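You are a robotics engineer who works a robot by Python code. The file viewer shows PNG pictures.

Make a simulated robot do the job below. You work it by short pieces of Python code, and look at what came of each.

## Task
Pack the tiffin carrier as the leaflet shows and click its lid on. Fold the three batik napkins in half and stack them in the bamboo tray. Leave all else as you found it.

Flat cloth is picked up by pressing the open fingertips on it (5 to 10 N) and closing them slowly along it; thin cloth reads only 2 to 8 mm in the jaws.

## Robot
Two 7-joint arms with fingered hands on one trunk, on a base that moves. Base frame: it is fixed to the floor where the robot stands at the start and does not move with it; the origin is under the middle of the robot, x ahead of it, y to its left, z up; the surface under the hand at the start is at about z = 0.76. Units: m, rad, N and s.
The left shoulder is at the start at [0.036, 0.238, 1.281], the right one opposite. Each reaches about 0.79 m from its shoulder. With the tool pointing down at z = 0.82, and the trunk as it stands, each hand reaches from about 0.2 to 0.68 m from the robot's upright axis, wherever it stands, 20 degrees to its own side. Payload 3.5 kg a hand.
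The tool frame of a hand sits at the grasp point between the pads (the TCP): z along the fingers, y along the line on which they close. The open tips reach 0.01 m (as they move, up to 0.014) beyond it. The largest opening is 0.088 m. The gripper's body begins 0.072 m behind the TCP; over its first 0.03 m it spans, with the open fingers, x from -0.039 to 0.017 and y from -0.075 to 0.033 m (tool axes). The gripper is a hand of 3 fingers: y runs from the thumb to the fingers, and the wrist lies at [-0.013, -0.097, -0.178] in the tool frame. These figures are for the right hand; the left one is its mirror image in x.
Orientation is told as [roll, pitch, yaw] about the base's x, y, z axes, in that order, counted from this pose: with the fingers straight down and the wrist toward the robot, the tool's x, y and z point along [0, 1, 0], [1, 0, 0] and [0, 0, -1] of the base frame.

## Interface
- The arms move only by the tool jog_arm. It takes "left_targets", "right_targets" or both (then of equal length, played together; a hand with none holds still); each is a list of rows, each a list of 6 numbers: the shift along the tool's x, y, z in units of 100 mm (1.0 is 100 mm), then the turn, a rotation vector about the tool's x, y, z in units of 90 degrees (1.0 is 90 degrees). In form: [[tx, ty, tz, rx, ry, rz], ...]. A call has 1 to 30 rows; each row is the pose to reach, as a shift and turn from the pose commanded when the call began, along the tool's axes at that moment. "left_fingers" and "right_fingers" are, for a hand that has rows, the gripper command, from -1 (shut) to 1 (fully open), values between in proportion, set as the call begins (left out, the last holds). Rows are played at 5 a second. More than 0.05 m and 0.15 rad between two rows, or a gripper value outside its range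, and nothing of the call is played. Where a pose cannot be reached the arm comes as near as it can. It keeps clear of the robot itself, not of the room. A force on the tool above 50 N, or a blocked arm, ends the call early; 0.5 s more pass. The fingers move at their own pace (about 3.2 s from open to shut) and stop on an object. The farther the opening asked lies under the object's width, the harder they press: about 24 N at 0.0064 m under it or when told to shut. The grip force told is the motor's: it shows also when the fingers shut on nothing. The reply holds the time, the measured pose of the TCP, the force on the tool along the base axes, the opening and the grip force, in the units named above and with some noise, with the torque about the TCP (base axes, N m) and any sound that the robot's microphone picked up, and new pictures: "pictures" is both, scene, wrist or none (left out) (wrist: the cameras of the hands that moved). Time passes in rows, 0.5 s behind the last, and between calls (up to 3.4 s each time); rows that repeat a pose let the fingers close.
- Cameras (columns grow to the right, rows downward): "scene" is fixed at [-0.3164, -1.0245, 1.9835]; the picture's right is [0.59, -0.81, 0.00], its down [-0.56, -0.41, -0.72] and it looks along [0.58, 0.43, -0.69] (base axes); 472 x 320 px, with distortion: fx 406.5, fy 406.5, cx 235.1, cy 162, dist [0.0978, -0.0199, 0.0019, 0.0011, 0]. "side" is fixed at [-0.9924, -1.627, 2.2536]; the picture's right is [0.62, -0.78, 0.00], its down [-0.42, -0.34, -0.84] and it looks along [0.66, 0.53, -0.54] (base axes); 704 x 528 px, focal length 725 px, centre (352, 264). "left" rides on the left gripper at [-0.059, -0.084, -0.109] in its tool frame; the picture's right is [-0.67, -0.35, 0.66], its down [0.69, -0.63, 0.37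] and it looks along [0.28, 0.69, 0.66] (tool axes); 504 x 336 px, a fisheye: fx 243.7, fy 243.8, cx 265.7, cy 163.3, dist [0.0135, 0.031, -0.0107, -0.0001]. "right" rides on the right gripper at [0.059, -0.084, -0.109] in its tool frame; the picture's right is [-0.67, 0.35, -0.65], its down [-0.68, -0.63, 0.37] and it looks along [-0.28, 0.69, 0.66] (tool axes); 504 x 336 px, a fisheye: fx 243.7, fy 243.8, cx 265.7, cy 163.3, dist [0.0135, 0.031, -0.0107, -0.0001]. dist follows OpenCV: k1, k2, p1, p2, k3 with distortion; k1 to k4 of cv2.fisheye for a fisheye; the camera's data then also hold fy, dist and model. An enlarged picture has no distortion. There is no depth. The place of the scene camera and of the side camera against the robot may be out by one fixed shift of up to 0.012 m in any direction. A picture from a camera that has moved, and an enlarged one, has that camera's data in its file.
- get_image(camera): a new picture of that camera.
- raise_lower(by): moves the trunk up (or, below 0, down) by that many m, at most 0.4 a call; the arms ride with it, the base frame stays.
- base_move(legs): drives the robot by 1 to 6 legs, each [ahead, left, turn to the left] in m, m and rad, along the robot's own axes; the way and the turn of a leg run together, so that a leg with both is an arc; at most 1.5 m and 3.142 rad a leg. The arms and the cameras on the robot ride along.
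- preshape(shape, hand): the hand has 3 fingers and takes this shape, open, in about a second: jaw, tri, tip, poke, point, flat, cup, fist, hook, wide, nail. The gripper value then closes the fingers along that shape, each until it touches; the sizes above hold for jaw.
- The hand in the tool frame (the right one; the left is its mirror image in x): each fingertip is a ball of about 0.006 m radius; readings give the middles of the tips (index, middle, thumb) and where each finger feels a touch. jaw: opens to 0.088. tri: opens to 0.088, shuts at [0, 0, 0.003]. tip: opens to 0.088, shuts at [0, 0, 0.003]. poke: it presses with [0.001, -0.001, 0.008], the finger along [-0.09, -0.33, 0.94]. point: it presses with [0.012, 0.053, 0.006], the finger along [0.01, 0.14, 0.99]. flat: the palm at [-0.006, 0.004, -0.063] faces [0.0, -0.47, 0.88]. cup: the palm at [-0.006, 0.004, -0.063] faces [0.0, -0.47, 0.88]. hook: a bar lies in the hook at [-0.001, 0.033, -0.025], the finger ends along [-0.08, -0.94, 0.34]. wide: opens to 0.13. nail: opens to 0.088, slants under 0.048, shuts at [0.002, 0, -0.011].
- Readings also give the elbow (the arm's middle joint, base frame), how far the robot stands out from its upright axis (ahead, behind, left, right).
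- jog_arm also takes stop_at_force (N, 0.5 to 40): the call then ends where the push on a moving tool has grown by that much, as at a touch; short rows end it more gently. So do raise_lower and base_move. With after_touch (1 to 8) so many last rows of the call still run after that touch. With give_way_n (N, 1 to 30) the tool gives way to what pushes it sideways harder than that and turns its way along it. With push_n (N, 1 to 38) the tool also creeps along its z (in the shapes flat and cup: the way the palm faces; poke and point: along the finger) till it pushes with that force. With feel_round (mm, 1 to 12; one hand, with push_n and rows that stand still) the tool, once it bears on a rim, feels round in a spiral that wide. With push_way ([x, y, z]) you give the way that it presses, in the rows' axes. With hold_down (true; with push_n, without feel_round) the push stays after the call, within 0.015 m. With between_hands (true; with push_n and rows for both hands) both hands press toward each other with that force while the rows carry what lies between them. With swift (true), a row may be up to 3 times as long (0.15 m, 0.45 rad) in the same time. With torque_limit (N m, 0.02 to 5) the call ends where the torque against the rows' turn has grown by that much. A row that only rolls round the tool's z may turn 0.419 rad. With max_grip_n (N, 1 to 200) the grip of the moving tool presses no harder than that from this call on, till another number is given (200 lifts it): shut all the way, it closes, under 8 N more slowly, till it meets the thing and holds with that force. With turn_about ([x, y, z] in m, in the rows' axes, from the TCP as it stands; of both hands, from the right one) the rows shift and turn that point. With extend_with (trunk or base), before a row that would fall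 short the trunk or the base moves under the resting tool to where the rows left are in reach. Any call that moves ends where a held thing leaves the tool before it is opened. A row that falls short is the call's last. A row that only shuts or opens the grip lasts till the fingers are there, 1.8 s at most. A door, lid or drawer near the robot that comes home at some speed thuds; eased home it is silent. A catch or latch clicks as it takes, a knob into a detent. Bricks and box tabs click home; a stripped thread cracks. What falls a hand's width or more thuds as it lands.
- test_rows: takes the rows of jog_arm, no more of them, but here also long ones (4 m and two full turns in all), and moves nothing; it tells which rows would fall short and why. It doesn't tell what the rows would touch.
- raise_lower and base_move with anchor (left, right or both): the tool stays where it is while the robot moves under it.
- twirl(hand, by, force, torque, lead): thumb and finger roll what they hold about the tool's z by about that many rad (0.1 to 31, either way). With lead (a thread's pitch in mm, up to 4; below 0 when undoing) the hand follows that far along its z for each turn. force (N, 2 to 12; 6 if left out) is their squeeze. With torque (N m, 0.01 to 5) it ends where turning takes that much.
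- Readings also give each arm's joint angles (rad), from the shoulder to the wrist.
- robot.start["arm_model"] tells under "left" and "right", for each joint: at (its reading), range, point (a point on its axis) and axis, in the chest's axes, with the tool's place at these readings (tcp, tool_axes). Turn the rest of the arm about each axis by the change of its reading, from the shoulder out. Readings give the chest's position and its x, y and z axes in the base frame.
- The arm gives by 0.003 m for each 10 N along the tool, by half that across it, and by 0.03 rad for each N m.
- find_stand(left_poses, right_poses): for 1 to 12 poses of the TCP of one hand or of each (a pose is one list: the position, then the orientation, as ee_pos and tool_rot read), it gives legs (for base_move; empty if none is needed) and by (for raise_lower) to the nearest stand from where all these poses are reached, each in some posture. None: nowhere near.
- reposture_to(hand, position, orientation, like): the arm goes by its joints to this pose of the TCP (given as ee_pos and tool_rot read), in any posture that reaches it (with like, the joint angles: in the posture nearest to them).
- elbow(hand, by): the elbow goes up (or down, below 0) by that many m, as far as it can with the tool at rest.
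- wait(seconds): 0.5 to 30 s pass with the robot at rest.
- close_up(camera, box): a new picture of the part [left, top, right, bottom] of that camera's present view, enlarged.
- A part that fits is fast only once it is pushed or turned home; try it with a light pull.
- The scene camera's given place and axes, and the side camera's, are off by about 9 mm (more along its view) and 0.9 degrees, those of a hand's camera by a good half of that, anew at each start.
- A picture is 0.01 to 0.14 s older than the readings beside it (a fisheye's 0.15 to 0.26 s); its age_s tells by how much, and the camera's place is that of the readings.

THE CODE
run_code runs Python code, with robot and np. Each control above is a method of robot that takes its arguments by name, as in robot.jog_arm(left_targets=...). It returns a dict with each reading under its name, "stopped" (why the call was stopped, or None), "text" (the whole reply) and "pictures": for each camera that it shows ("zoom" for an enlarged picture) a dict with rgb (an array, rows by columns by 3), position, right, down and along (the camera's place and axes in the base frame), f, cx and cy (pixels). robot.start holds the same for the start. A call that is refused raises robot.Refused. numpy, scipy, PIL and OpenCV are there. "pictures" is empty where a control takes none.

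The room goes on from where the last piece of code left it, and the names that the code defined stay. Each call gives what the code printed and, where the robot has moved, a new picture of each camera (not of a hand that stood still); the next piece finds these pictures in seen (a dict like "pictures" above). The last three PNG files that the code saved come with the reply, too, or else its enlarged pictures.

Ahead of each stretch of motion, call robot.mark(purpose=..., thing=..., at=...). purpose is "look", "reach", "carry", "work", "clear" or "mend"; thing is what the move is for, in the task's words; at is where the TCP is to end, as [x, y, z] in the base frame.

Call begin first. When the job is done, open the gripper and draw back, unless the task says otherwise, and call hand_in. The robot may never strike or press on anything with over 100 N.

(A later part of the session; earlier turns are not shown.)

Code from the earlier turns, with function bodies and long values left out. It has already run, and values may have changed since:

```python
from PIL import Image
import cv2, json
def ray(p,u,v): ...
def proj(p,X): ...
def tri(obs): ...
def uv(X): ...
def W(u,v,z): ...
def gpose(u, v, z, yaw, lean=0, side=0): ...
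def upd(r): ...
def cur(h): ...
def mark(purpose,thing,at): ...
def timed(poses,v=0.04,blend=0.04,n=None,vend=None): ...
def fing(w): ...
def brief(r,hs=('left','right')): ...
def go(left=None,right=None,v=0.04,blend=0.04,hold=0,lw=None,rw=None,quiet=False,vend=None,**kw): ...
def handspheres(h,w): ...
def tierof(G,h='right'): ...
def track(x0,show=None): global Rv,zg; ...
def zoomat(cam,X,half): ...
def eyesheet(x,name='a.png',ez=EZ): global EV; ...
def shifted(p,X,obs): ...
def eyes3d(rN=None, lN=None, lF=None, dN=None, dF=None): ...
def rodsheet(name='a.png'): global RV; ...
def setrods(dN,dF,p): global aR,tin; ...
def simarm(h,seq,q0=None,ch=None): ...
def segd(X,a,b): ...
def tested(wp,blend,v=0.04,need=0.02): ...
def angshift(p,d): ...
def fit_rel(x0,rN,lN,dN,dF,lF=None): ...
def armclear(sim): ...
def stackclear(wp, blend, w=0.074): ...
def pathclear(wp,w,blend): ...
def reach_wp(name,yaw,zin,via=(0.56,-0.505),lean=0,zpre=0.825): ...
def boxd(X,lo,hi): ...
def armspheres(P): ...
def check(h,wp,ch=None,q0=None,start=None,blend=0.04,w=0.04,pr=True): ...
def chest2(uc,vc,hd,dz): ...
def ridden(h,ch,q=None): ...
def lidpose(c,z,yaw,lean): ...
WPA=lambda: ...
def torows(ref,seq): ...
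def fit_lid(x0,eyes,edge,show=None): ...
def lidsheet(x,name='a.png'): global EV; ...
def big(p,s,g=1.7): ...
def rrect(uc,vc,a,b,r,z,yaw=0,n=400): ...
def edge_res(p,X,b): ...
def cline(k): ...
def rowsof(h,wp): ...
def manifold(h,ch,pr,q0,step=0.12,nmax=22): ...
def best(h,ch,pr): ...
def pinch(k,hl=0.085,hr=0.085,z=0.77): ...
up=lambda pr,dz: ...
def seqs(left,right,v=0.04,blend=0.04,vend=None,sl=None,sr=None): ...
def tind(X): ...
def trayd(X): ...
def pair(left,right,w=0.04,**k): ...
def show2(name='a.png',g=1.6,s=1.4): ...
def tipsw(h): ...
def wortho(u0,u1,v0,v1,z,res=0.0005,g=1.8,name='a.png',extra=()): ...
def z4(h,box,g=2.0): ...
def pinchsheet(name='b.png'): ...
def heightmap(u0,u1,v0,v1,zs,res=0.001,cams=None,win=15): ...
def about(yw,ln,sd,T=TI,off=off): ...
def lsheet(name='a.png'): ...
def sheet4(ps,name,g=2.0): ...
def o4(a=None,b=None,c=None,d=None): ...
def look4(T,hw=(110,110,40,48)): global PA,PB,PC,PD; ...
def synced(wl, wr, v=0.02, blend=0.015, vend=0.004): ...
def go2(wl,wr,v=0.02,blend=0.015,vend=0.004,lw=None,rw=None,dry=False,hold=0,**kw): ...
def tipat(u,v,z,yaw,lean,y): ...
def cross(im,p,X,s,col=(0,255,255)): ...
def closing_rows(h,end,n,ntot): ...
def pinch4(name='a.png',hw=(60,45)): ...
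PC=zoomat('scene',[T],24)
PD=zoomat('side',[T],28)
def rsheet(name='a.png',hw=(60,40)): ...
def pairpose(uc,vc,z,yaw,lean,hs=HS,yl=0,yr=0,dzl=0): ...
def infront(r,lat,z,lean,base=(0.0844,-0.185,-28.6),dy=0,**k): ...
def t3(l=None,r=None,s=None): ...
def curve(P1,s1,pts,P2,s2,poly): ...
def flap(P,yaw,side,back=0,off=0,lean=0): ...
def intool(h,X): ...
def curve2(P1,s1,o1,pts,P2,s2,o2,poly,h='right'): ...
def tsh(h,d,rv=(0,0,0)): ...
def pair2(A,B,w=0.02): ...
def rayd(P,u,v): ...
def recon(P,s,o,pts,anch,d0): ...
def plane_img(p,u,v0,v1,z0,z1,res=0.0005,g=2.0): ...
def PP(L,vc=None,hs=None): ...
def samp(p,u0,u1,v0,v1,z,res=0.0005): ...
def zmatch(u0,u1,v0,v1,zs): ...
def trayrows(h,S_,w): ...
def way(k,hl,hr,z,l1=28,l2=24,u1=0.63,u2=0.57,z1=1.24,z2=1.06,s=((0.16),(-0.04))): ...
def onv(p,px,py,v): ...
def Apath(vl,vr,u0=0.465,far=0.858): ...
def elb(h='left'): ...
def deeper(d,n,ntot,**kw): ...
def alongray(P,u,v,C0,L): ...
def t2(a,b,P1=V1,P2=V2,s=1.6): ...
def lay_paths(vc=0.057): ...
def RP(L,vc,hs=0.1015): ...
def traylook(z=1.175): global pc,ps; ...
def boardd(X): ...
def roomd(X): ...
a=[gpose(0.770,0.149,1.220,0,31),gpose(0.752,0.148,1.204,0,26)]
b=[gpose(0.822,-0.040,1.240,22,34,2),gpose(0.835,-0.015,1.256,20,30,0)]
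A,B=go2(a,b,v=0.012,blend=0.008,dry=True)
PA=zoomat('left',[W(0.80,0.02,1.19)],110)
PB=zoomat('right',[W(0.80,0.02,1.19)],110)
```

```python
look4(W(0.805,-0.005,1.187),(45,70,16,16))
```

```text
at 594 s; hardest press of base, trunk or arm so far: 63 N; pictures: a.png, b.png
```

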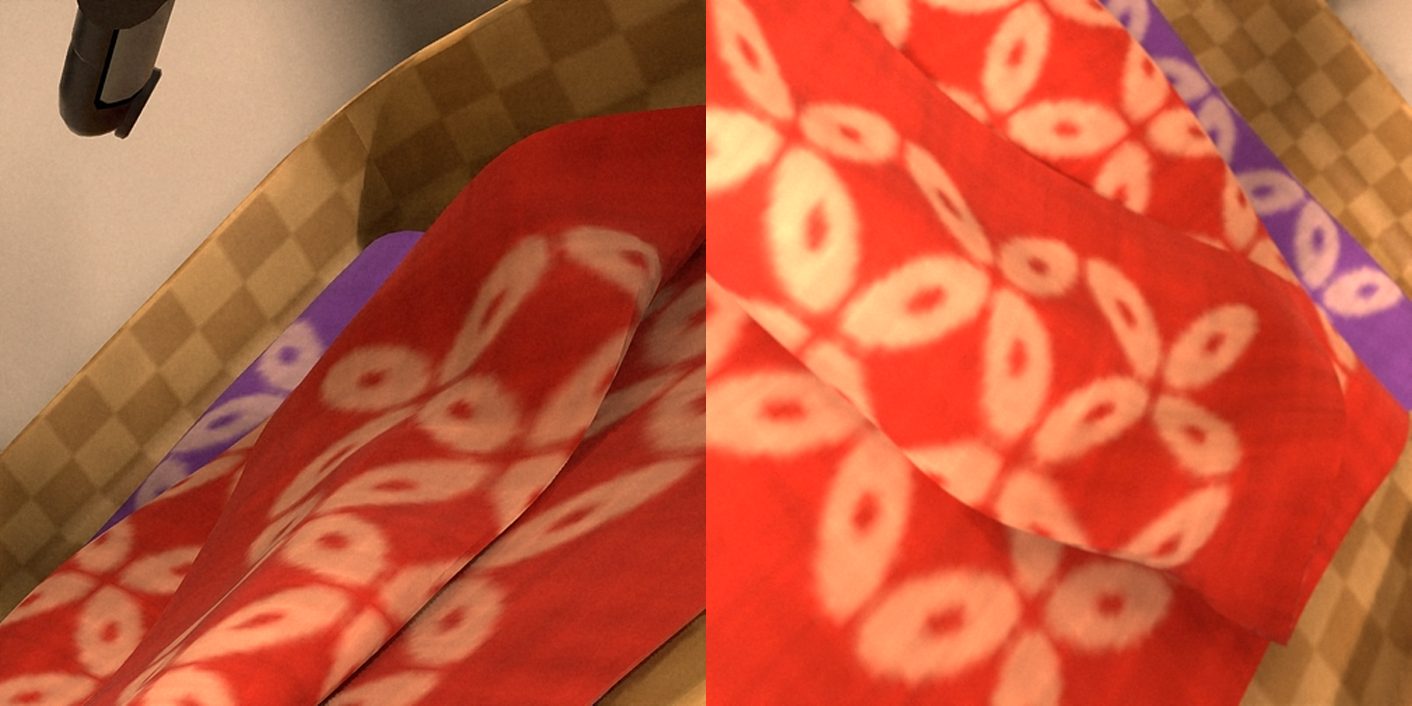

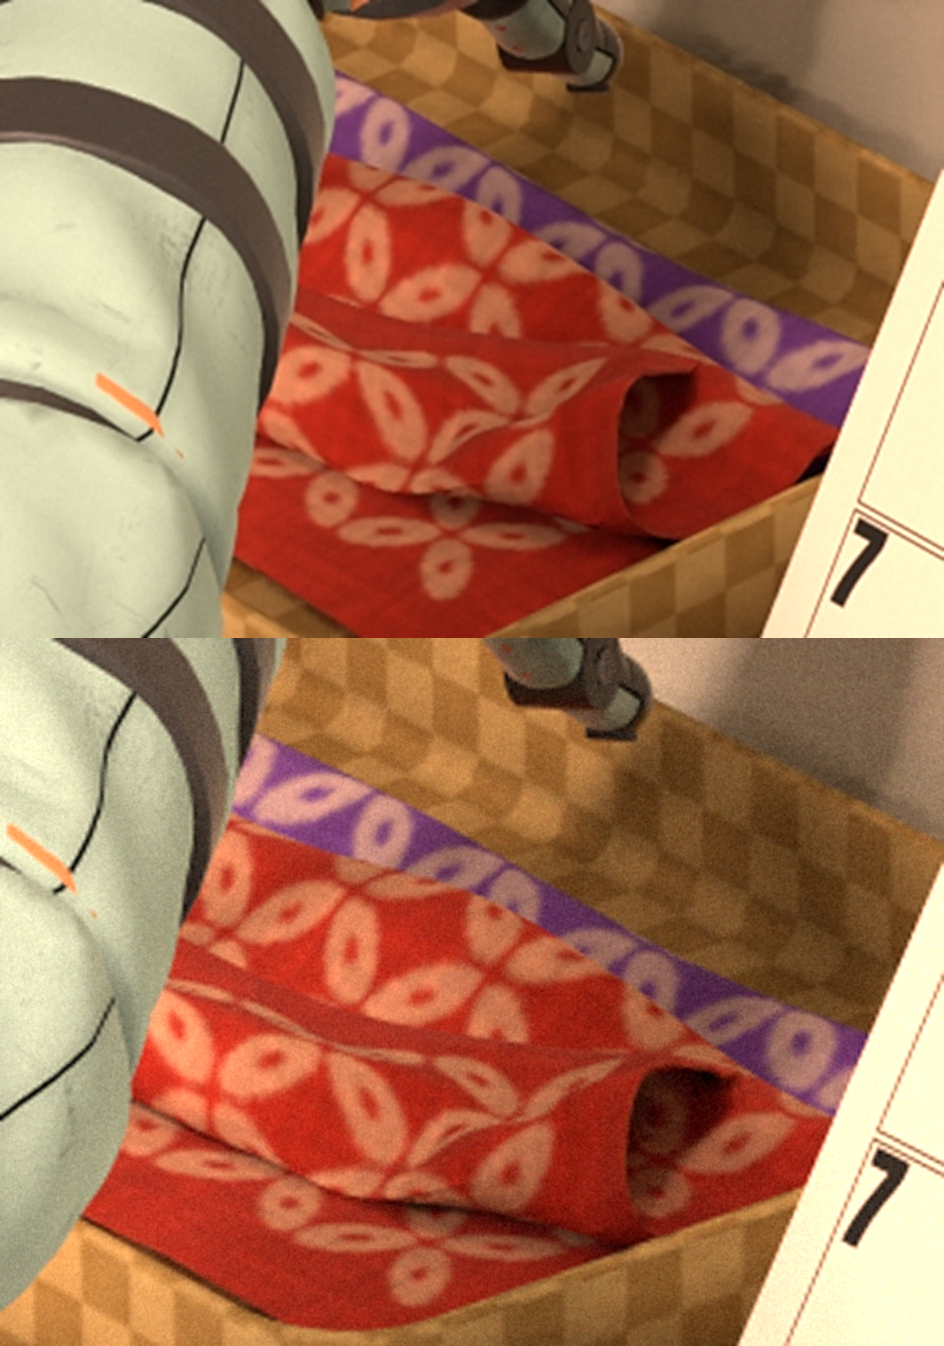

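```python
print('flap r1c1',o4((435,390),(1155,390),(520,413),(515,1115)))
print('flap r1c2',o4(None,(997,272),(360,353),(325,1045)))
print('top r3',o4((103,578),(1137,132),(484,274),(487,973)))
print('top r2.5',o4(None,(997,125),(375,303),(360,1003)))
print('lower r1c1',o4(None,(1030,612),(450,533),(432,1243)))
print('flap r1.5',o4((500,457),(1010,458),(410,465),(395,1170)))
for z in (1.18,1.185,1.19):
    o,d=ray(PC,700/2,370/2); X=o+d*(z-o[2])/d[2]; print('tip at z',z,uv(X).round(3))
print(tipsw('right'))
```

```text
flap r1c1 (array([ 0.8004, -0.0212,  1.176 ]), [0.001, 0.0015, 0.0004, 0.0005])
flap r1c2 (array([0.7872, 0.0101, 1.1814]), [0.0016, 0.0008, 0.0011])
top r3 (array([0.8276, 0.0194, 1.1793]), [0.0005, 0.0024, 0.0014, 0.0009])
top r2.5 (array([0.812 , 0.0346, 1.1722]), [0.0006, 0.0008, 0.0003])
lower r1c1 (array([ 0.7747, -0.0312,  1.1654]), [0.0014, 0.0013, 0.0002])
flap r1.5 (array([ 0.7818, -0.0125,  1.1693]), [0.0006, 0.0016, 0.0019, 0.0004])
tip at z 1.18 [ 0.831 -0.038  1.18 ]
tip at z 1.185 [ 0.825 -0.045  1.185]
tip at z 1.19 [ 0.819 -0.051  1.19 ]
[[ 0.8505 -0.0053  1.261 ]
 [ 0.8543 -0.0181  1.2626]
 [ 0.8202 -0.021   1.245 ]]
at 594 s; hardest press of base, trunk or arm so far: 63 N; pictures: none, as the robot has not moved
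```

```python
Xt=W(*tipsw('right')[2])
ims=[]
for P,s in ((PA,1.4),(PC,2),(PD,1.341)):
    c=proj(P,[Xt])[0]; im=big(P,s,2.2).copy(); print(c*s)
    r_=0.006*P['f']/np.linalg.norm(Xt-P['position'])*s
    cv2.circle(im,(int(c[0]*s),int(c[1]*s)),int(r_),(0,255,255),1)
    x=int(np.clip(c[0]*s-150,0,im.shape[1]-300)); ims.append(im[0:250,x:x+300])
Image.fromarray(np.hstack(ims)).resize((1350,375)).save('a.png')
print('wrist cams only',o4((435,390),(1155,390)),o4((103,578),(1137,132)),o4((500,457),(1010,458)))
print('left+fixed',o4((435,390),None,(520,413),(515,1115)),o4((103,578),None,(484,274),(487,973)))
```

```text
[105.6362  56.4325]
[591.7694  41.0734]
[614.4299  45.937 ]
wrist cams only (array([ 0.803 , -0.0224,  1.1742]), [0.0008, 0.0008]) (array([0.832 , 0.0187, 1.1778]), [0.0004, 0.0004]) (array([ 0.7841, -0.0135,  1.1682]), [0.0001, 0.0001])
left+fixed (array([ 0.7999, -0.021 ,  1.1758]), [0.0005, 0.0002, 0.0005]) (array([0.827 , 0.0198, 1.1788]), [0.0007, 0.0006, 0.0001])
at 594 s; hardest press of base, trunk or arm so far: 63 N; pictures: a.png
```

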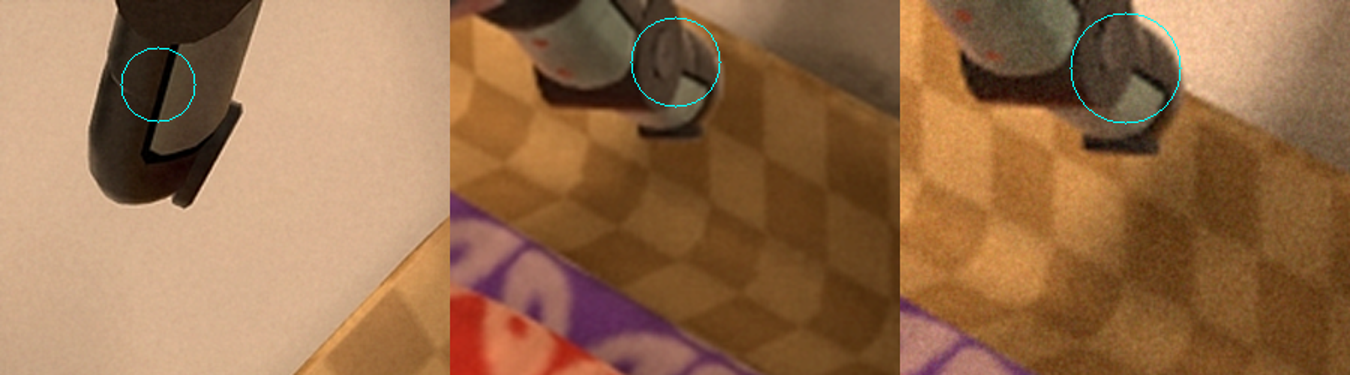

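```python
def cmatch(P1,pts,P2,poly):
    poly=np.array(poly,float); t=np.linspace(0,len(poly)-1,300); Q=np.c_[np.interp(t,np.arange(len(poly)),poly[:,0]),np.interp(t,np.arange(len(poly)),poly[:,1])]
    out=[]
    for p in pts:
        best=min(((max(e),X) for X,e in (tri([(P1,*p),(P2,*q)]) for q in Q[::3])),key=lambda t:t[0]); out.append(uv(best[1])); print(np.round(p),uv(best[1]).round(4),best[0])
    return np.array(out)
polyR=[((x-706)/1.4,y/1.4) for x,y in [(1285,640),(1310,575),(1335,480),(1346,400),(1335,345),(1310,295),(1280,275)]]
cmatch(PC,[(x/2,y/2) for x,y in [(660,540),(625,505),(618,450),(626,395),(645,373),(698,370)]],PB,polyR)
polyL=[(x/1.4,y/1.4) for x,y in [(705,107),(600,115),(540,130),(490,165),(440,215),(400,255)]]
cmatch(PC,[(x/2,y/2) for x,y in [(618,450),(626,395),(645,373),(698,370)]],PA,polyL)
for ln in (10,14,18,22):
  for yw,sd in ((0,0),(15,0),(10,8)):
    e=gpose(0.806,-0.043,1.193,yw,ln,sd)
    print(ln,yw,sd,robot.test_rows(right_targets=torows(cur('right'),timed([cur('right'),e],0.03,0.01)))['text'].split('\n')[0][:60])
```

```text
[330. 270.] [ 0.7964 -0.0663  1.1707] 0.0013
[312. 252.] [ 0.7906 -0.0628  1.1787] 0.001
[309. 225.] [ 0.7919 -0.0587  1.1871] 0.0
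[313. 198.] [ 0.7991 -0.0529  1.1933] 0.0
[322. 186.] [ 0.8065 -0.05    1.1937] 0.0
[349. 185.] [ 0.8212 -0.0484  1.1879] 0.0001
[309. 225.] [ 0.7942 -0.056   1.1851] 0.0
[313. 198.] [ 0.801  -0.0508  1.1917] 0.0
[322. 186.] [ 0.8085 -0.0478  1.1921] 0.0
[349. 185.] [ 0.8233 -0.0461  1.1862] 0.0
10 0 0 right hand would fall short: row 5, 6, 7, 8 (row 5: the arm 
10 15 0 every row is in reach
10 10 8 every row is in reach
14 0 0 every row is in reach
14 15 0 every row is in reach
14 10 8 every row is in reach
18 0 0 every row is in reach
18 15 0 every row is in reach
18 10 8 every row is in reach
22 0 0 every row is in reach
22 15 0 every row is in reach
22 10 8 every row is in reach
at 594 s; hardest press of base, trunk or arm so far: 63 N; pictures: scene, side
```

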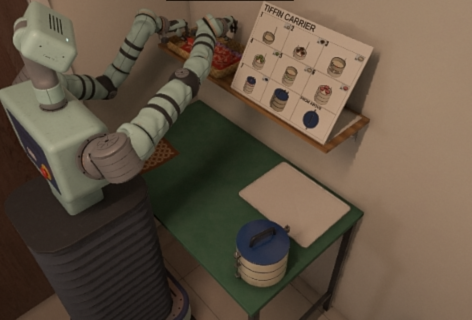

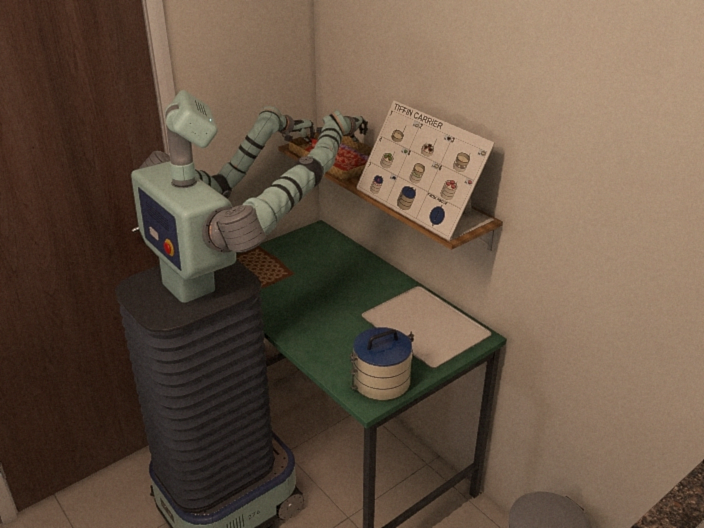

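```python
e=gpose(0.805,-0.042,1.191,18,14,0)
wp=[gpose(0.812,-0.040,1.225,18,18,0),e]
check('right',wp,w=0.04,blend=0.01); print(trayrows('right',[e],0.04))
hs_=handspheres('right',0.04); 
mark('reach','red batik napkin',e[0])
go(right=wp,v=0.015,blend=0.015,rw=0.04,vend=0.003)
print(tipsw('right'))
look4(W(0.805,-0.035,1.19),(45,70,16,16))
```

```text
right arm {'board': 0.076} hand {'bwall': 0.042, 'shelf': 0.013} err 0.0001 margin 0.44(j4) |q6|min 0.75 q [ 1.71  0.14 -1.15  0.56  1.34 -1.02  0.85] elbow [ 0.45 -0.27  1.31]
[0.039]
t 596.5 stopped: None
  right [ 0.8052 -0.0421  1.1909] yaw,lean,side [18.  14.1 -0.1] F [ 0.2 -0.4  1.2] T [-0.08 -0.03  0.1 ] open 0.0388 grip 0.0 elbow [ 0.45 -0.27  1.31] q [ 1.71  0.14 -1.13  0.57  1.32 -1.04  0.86]
  > right joints allow a turn about the tool's z of: [0.349, -0.349]
  > hardest press of base, trunk or arm so far: 63 N
  > stops so far: 1
[[ 0.8284 -0.0298  1.193 ]
 [ 0.8321 -0.0425  1.195 ]
 [ 0.7804 -0.0503  1.1828]]
at 596 s; hardest press of base, trunk or arm so far: 63 N; pictures: scene, right, side, a.png, b.png
```

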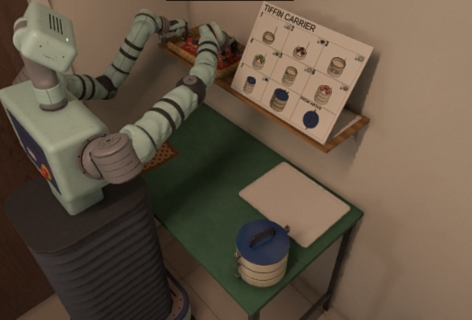

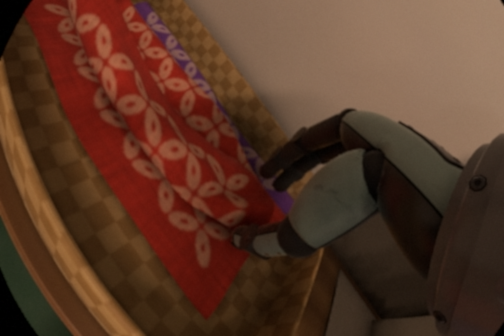

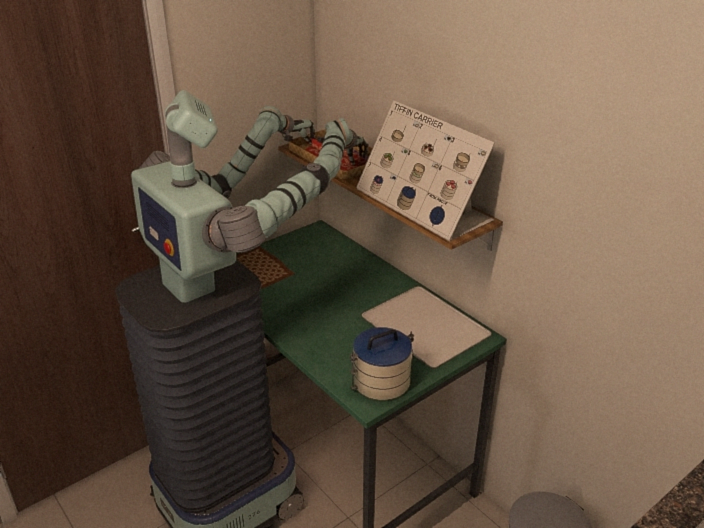

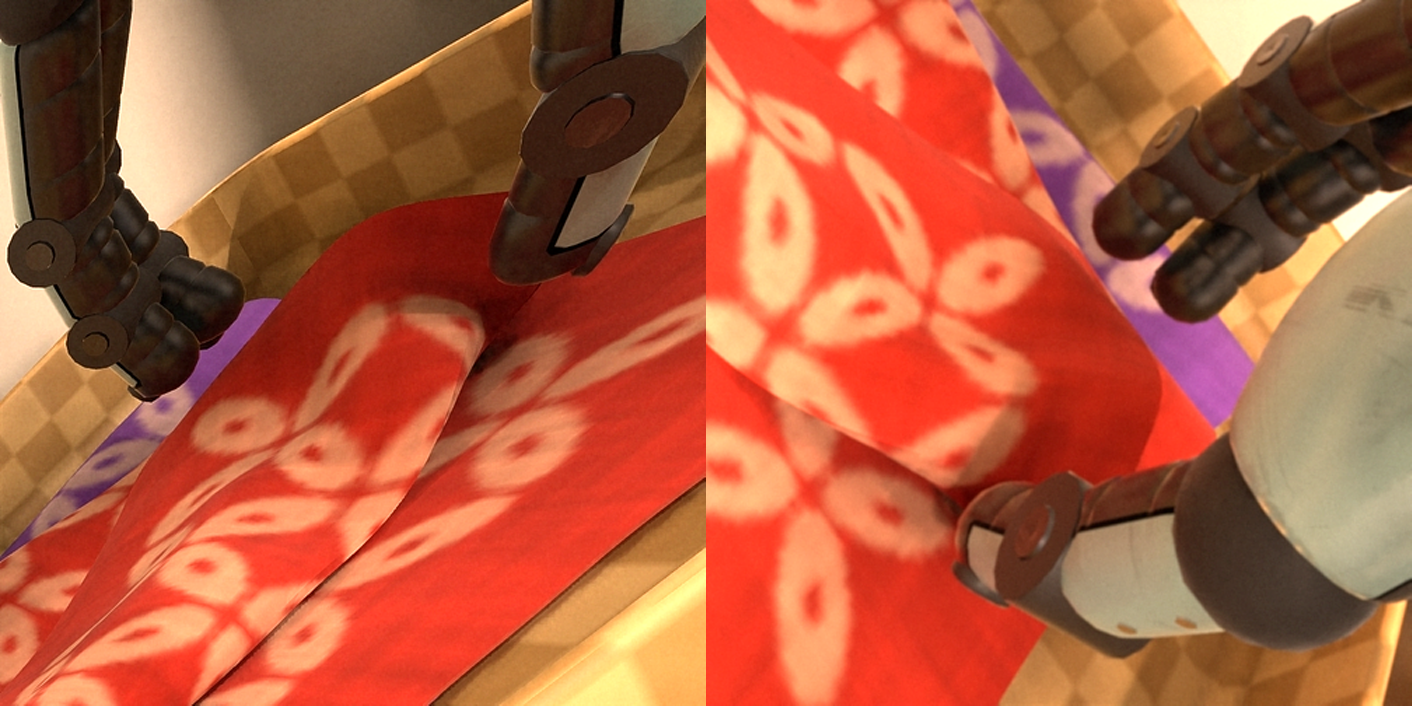

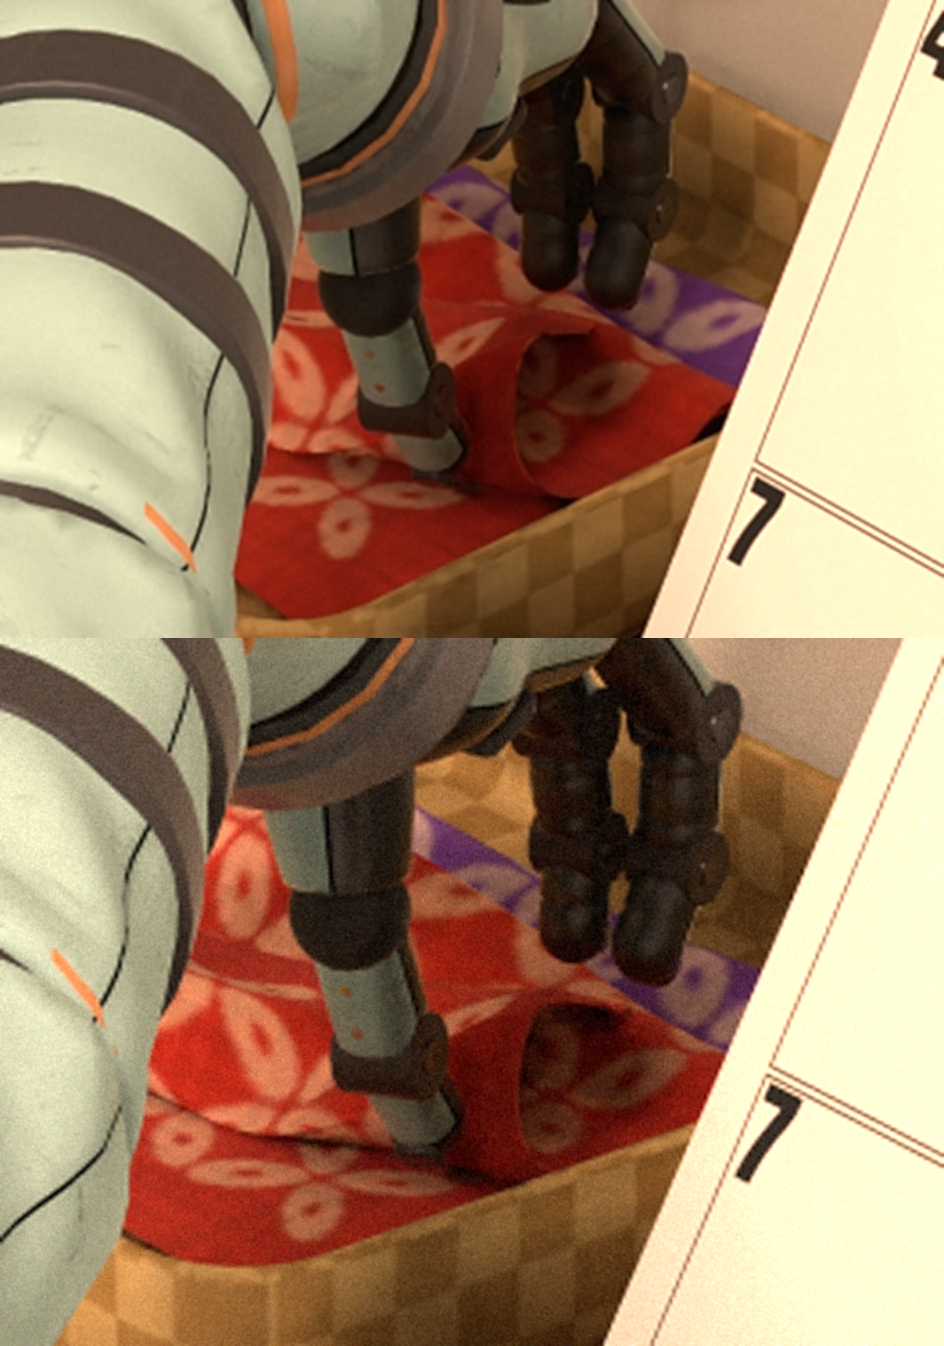

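```python
p1_=gpose(0.803,-0.0425,1.1875,18,11,0); p2_=gpose(0.793,-0.045,1.1875,18,11,0)
seq=[p1_]+[(p1_[0]+(p2_[0]-p1_[0])*t,p2_[1]) for t in (0.2,0.45,0.7,0.9,1,1,1)]
rows=torows(cur('right'),seq); print(robot.test_rows(right_targets=rows)['text'].split('\n')[0])
mark('reach','red batik napkin',p2_[0])
r=upd(robot.jog_arm(right_targets=rows,right_fingers=-1,max_grip_n=12)); brief(r,['right'])
look4(W(0.795,-0.035,1.19),(45,70,16,16))
```

```text
every row is in reach
t 599.2 stopped: None
  right [ 0.7938 -0.0459  1.1883] yaw,lean,side [17.9 11.1 -0.1] F [1.6 0.7 0.6] T [-0.17  0.29 -0.03] open 0.0 grip 11.6 elbow [ 0.45 -0.28  1.31] q [ 1.7   0.17 -1.12  0.63  1.35 -1.12  0.9 ]
  > left_mean force: [2.11, -0.93, 0.92]
  > right_mean force: [2.68, 0.89, 0.0]
  > right joints allow a turn about the tool's z of: [0.349, -0.349]
  > hardest press of base, trunk or arm so far: 63 N
  > stops so far: 1
at 600 s; hardest press of base, trunk or arm so far: 63 N; pictures: scene, right, side, a.png, b.png
```

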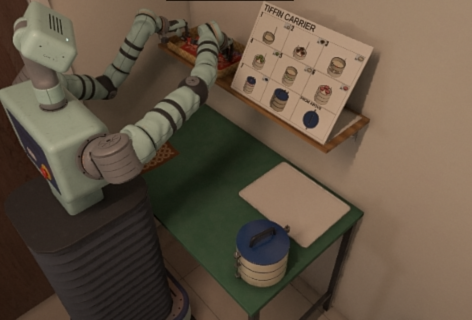

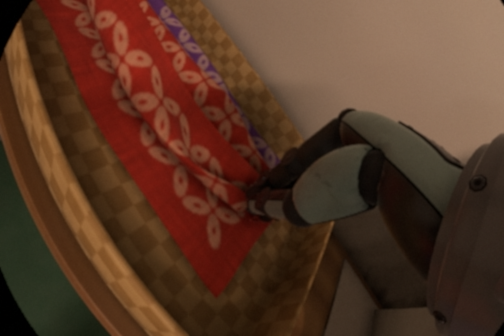

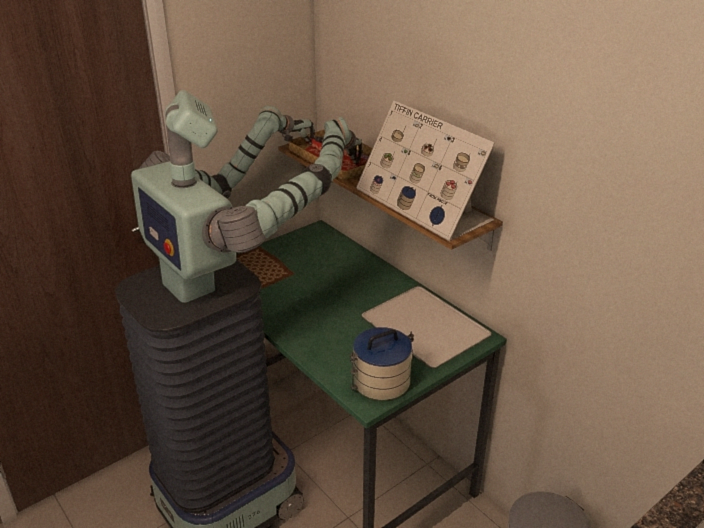

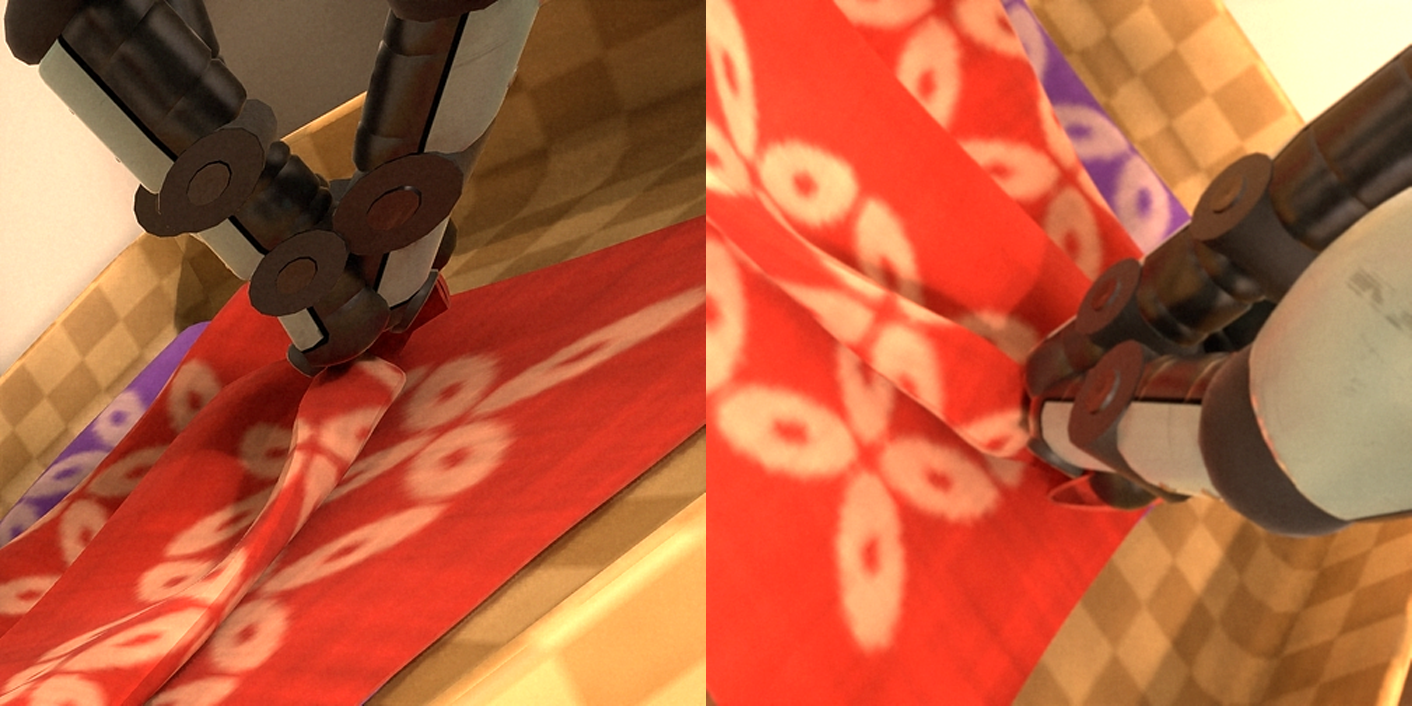

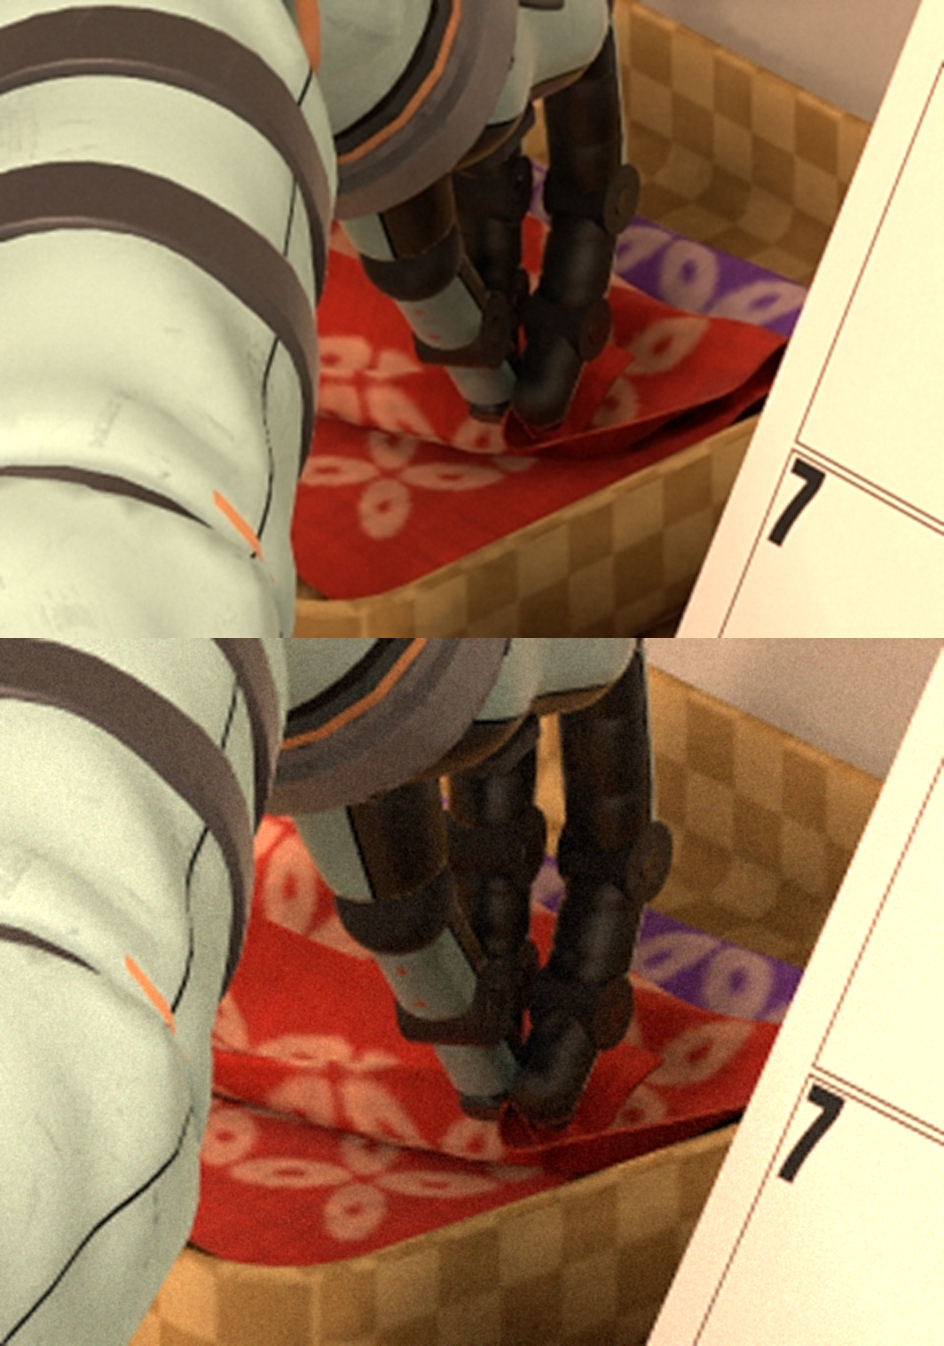

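```python
a=[gpose(0.749,0.148,1.202,0,23),gpose(0.744,0.149,1.196,0,20)]
b=[gpose(0.780,-0.048,1.198,14,13,0),gpose(0.757,-0.053,1.194,8,14,0)]
check('left',a,w=0.01,blend=0.008); check('right',b,w=0.01,blend=0.008)
A,B=go2(a,b,v=0.008,blend=0.006,dry=True); print(trayrows('left',A,0.01).min(),trayrows('right',B,0.01).min())
mark('work','red batik napkin',b[-1][0])
go2(a,b,v=0.008,blend=0.006)
traylook(1.172); wortho(0.70,0.91,-0.12,0.24,1.175)
```

```text
left arm {'lwall': 0.065, 'frame': 0.047} hand {'shelf': 0.02} err 0.0001 margin 0.82(j2) |q6|min 1.70 q [ 0.87  0.41  0.09  1.66  0.85 -1.82  0.74] elbow [0.4  0.2  1.12]
right arm {} hand {'shelf': 0.017} err 0.0001 margin 0.59(j2) |q6|min 1.14 q [ 1.67  0.31 -1.21  1.05  1.23 -1.35  1.44] elbow [ 0.46 -0.32  1.32]
8 rows; span 0.199 0.202
every row is in reach
0.014 0.024
t 601.8 stopped: None
  left [0.7442 0.1491 1.1958] yaw,lean,side [-0.3 20.2  0.1] F [-0.1 -0.2  2.1] T [0.08 0.09 0.02] open 0.0 grip 12.1 elbow [0.4  0.2  1.12] q [ 0.87  0.42  0.09  1.66  0.86 -1.82  0.74]
  right [ 0.7556 -0.0522  1.194 ] yaw,lean,side [ 8.3 13.7  0.2] F [ 1.2 -0.   0.5] T [0.01 0.03 0.03] open 0.0 grip 12.1 elbow [ 0.46 -0.32  1.33] q [ 1.71  0.32 -1.26  1.06  1.28 -1.33  1.46]
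  > left joints allow a turn about the tool's z of: [1.92, -2.269]
  > right joints allow a turn about the tool's z of: [0.698, -1.222]
  > hardest press of base, trunk or arm so far: 63 N
  > stops so far: 1
at 602 s; hardest press of base, trunk or arm so far: 63 N; pictures: scene, right, left, side, b.png, c.png, a.png
```

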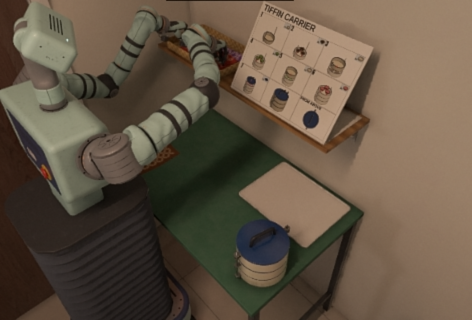

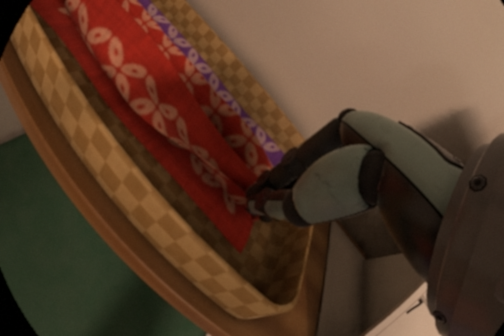

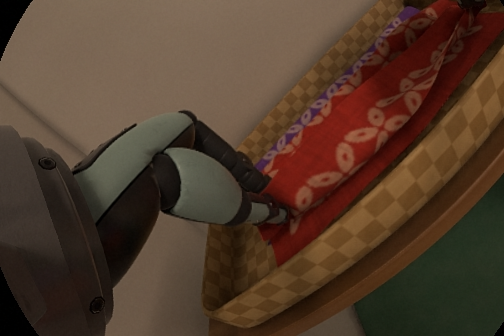

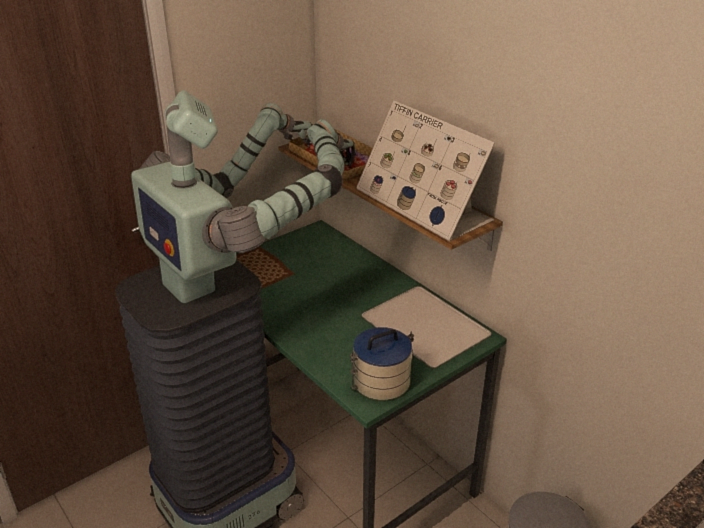

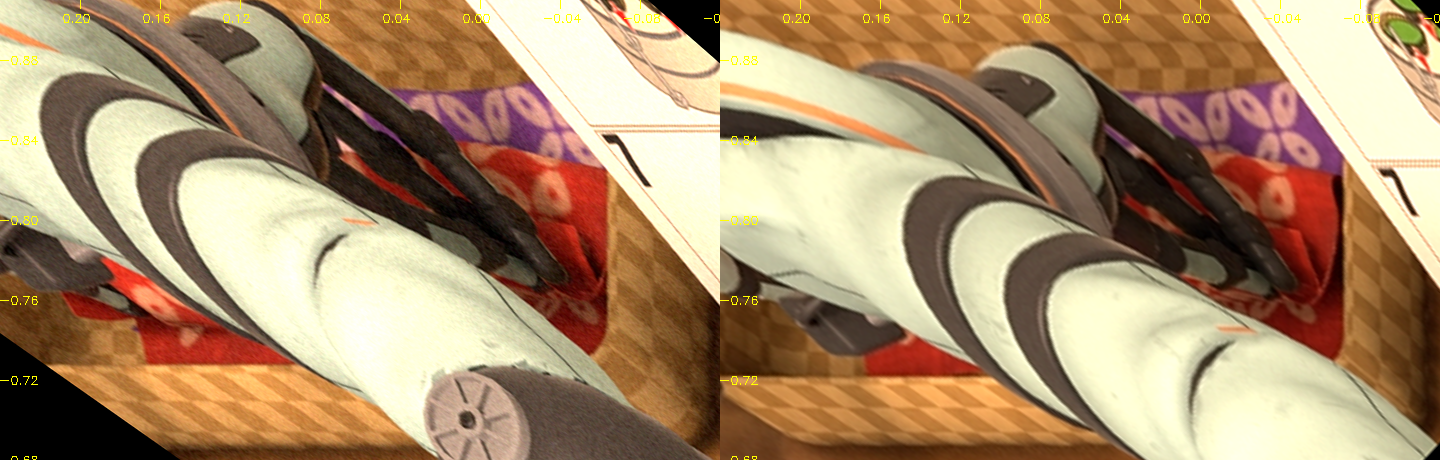

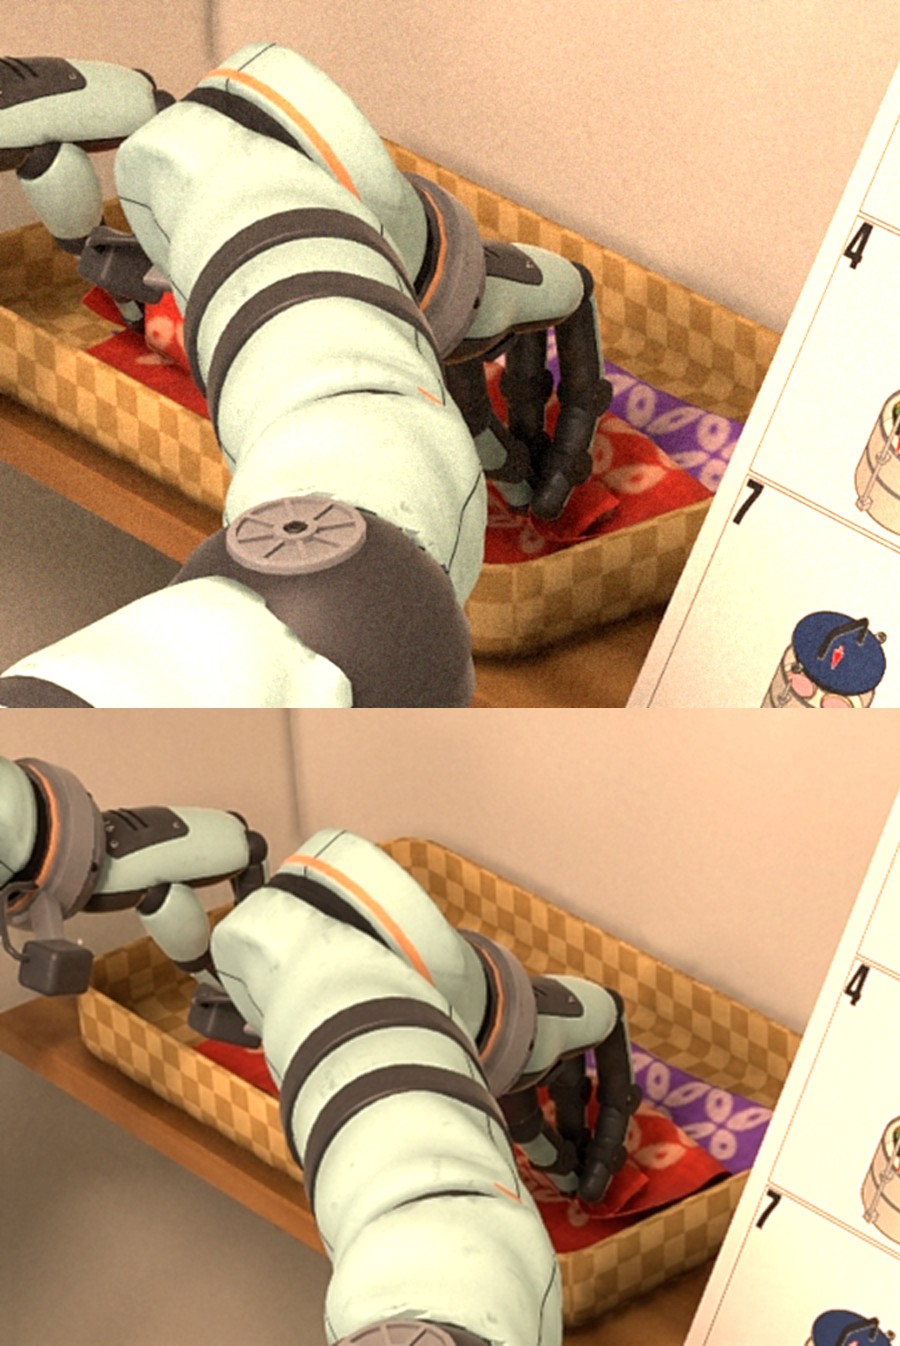

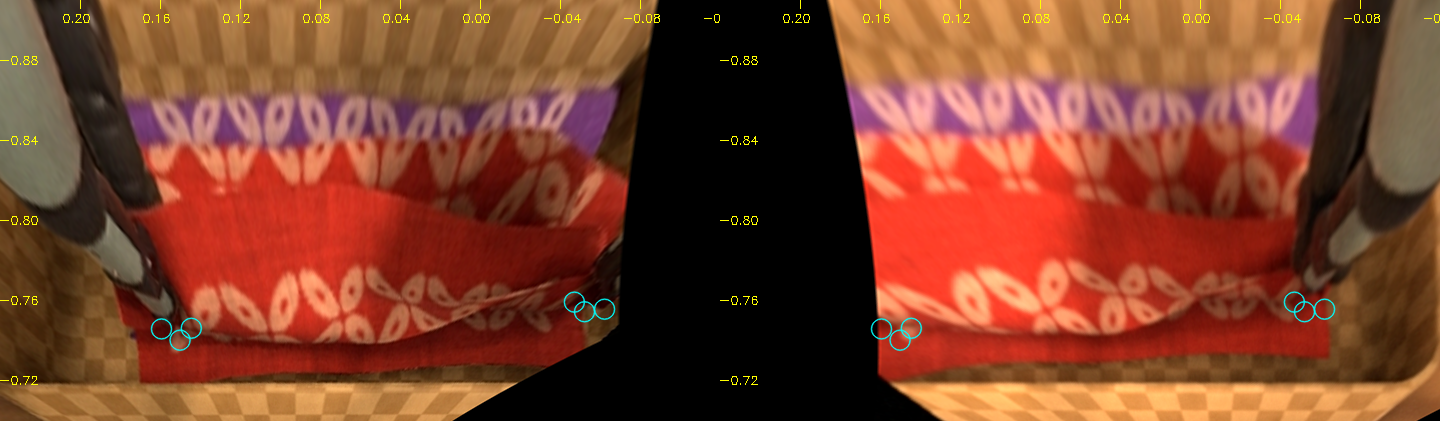

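```python
a=[gpose(0.736,0.149,1.197,0,15),gpose(0.727,0.148,1.206,0,12),gpose(0.718,0.146,1.228,0,12),gpose(0.712,0.142,1.258,0,14)]
b=[gpose(0.753,-0.052,1.200,8,13,0),gpose(0.750,-0.050,1.214,7,14,0),gpose(0.747,-0.048,1.235,6,15,0),gpose(0.745,-0.045,1.26,5,17,0)]
check('left',a,w=0.014,blend=0.008); check('right',b,w=0.02,blend=0.008)
A,B=synced(a,b,0.012,0.006,0.006); A=[cur('left')]*2+A; B=[cur('right')]*2+B
print(trayrows('left',A,0.014),trayrows('right',B,0.02))
```

```text
left arm {'lwall': 0.069, 'frame': 0.053} hand {'shelf': 0.02} err 0.0001 margin 0.58(j6) |q6|min 1.85 q [ 1.05  0.38  0.17  1.68  1.07 -2.29  0.95] elbow [0.43 0.18 1.16]
right arm {} hand {'shelf': 0.024} err 0.0002 margin 0.72(j2) |q6|min 1.35 q [ 1.81  0.33 -1.23  1.07  1.33 -1.46  1.55] elbow [ 0.45 -0.31  1.36]
[0.012 0.012 0.011 0.01  0.01  0.01  0.011 0.019 0.028 0.039 0.047 0.051] [0.021 0.021 0.021 0.022 0.023 0.027 0.032 0.037 0.043 0.05  0.056 0.058]
at 602 s; hardest press of base, trunk or arm so far: 63 N; pictures: none, as the robot has not moved
```

```python
mark('clear','red batik napkin',a[-1][0])
r=upd(robot.jog_arm(left_targets=torows(cur('left'),A),right_targets=torows(cur('right'),B),left_fingers=fing(0.014),right_fingers=fing(0.02))); brief(r)
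traylook(1.172); wortho(0.68,0.91,-0.12,0.24,1.175)
```

```text
t 605.3 stopped: None
  left [0.7125 0.1415 1.2576] yaw,lean,side [ 0.2 13.4 -0.2] F [0.6 0.1 0. ] T [-0.09  0.02 -0.1 ] open 0.0129 grip 0.1 elbow [0.43 0.18 1.16] q [ 1.05  0.38  0.18  1.67  1.09 -2.31  0.96]
  right [ 0.7452 -0.0454  1.2593] yaw,lean,side [ 5.1 17.2 -0.2] F [ 1.1  1.7 -1.2] T [-0.19  0.09 -0.3 ] open 0.019 grip 0.1 elbow [ 0.45 -0.32  1.36] q [ 1.81  0.32 -1.22  1.07  1.32 -1.47  1.55]
  > left joints allow a turn about the tool's z of: [1.92, -1.222]
  > right joints allow a turn about the tool's z of: [0.698, -1.222]
  > hardest press of base, trunk or arm so far: 63 N
  > stops so far: 1
at 605 s; hardest press of base, trunk or arm so far: 63 N; pictures: scene, right, left, side, b.png, c.png, a.png
```

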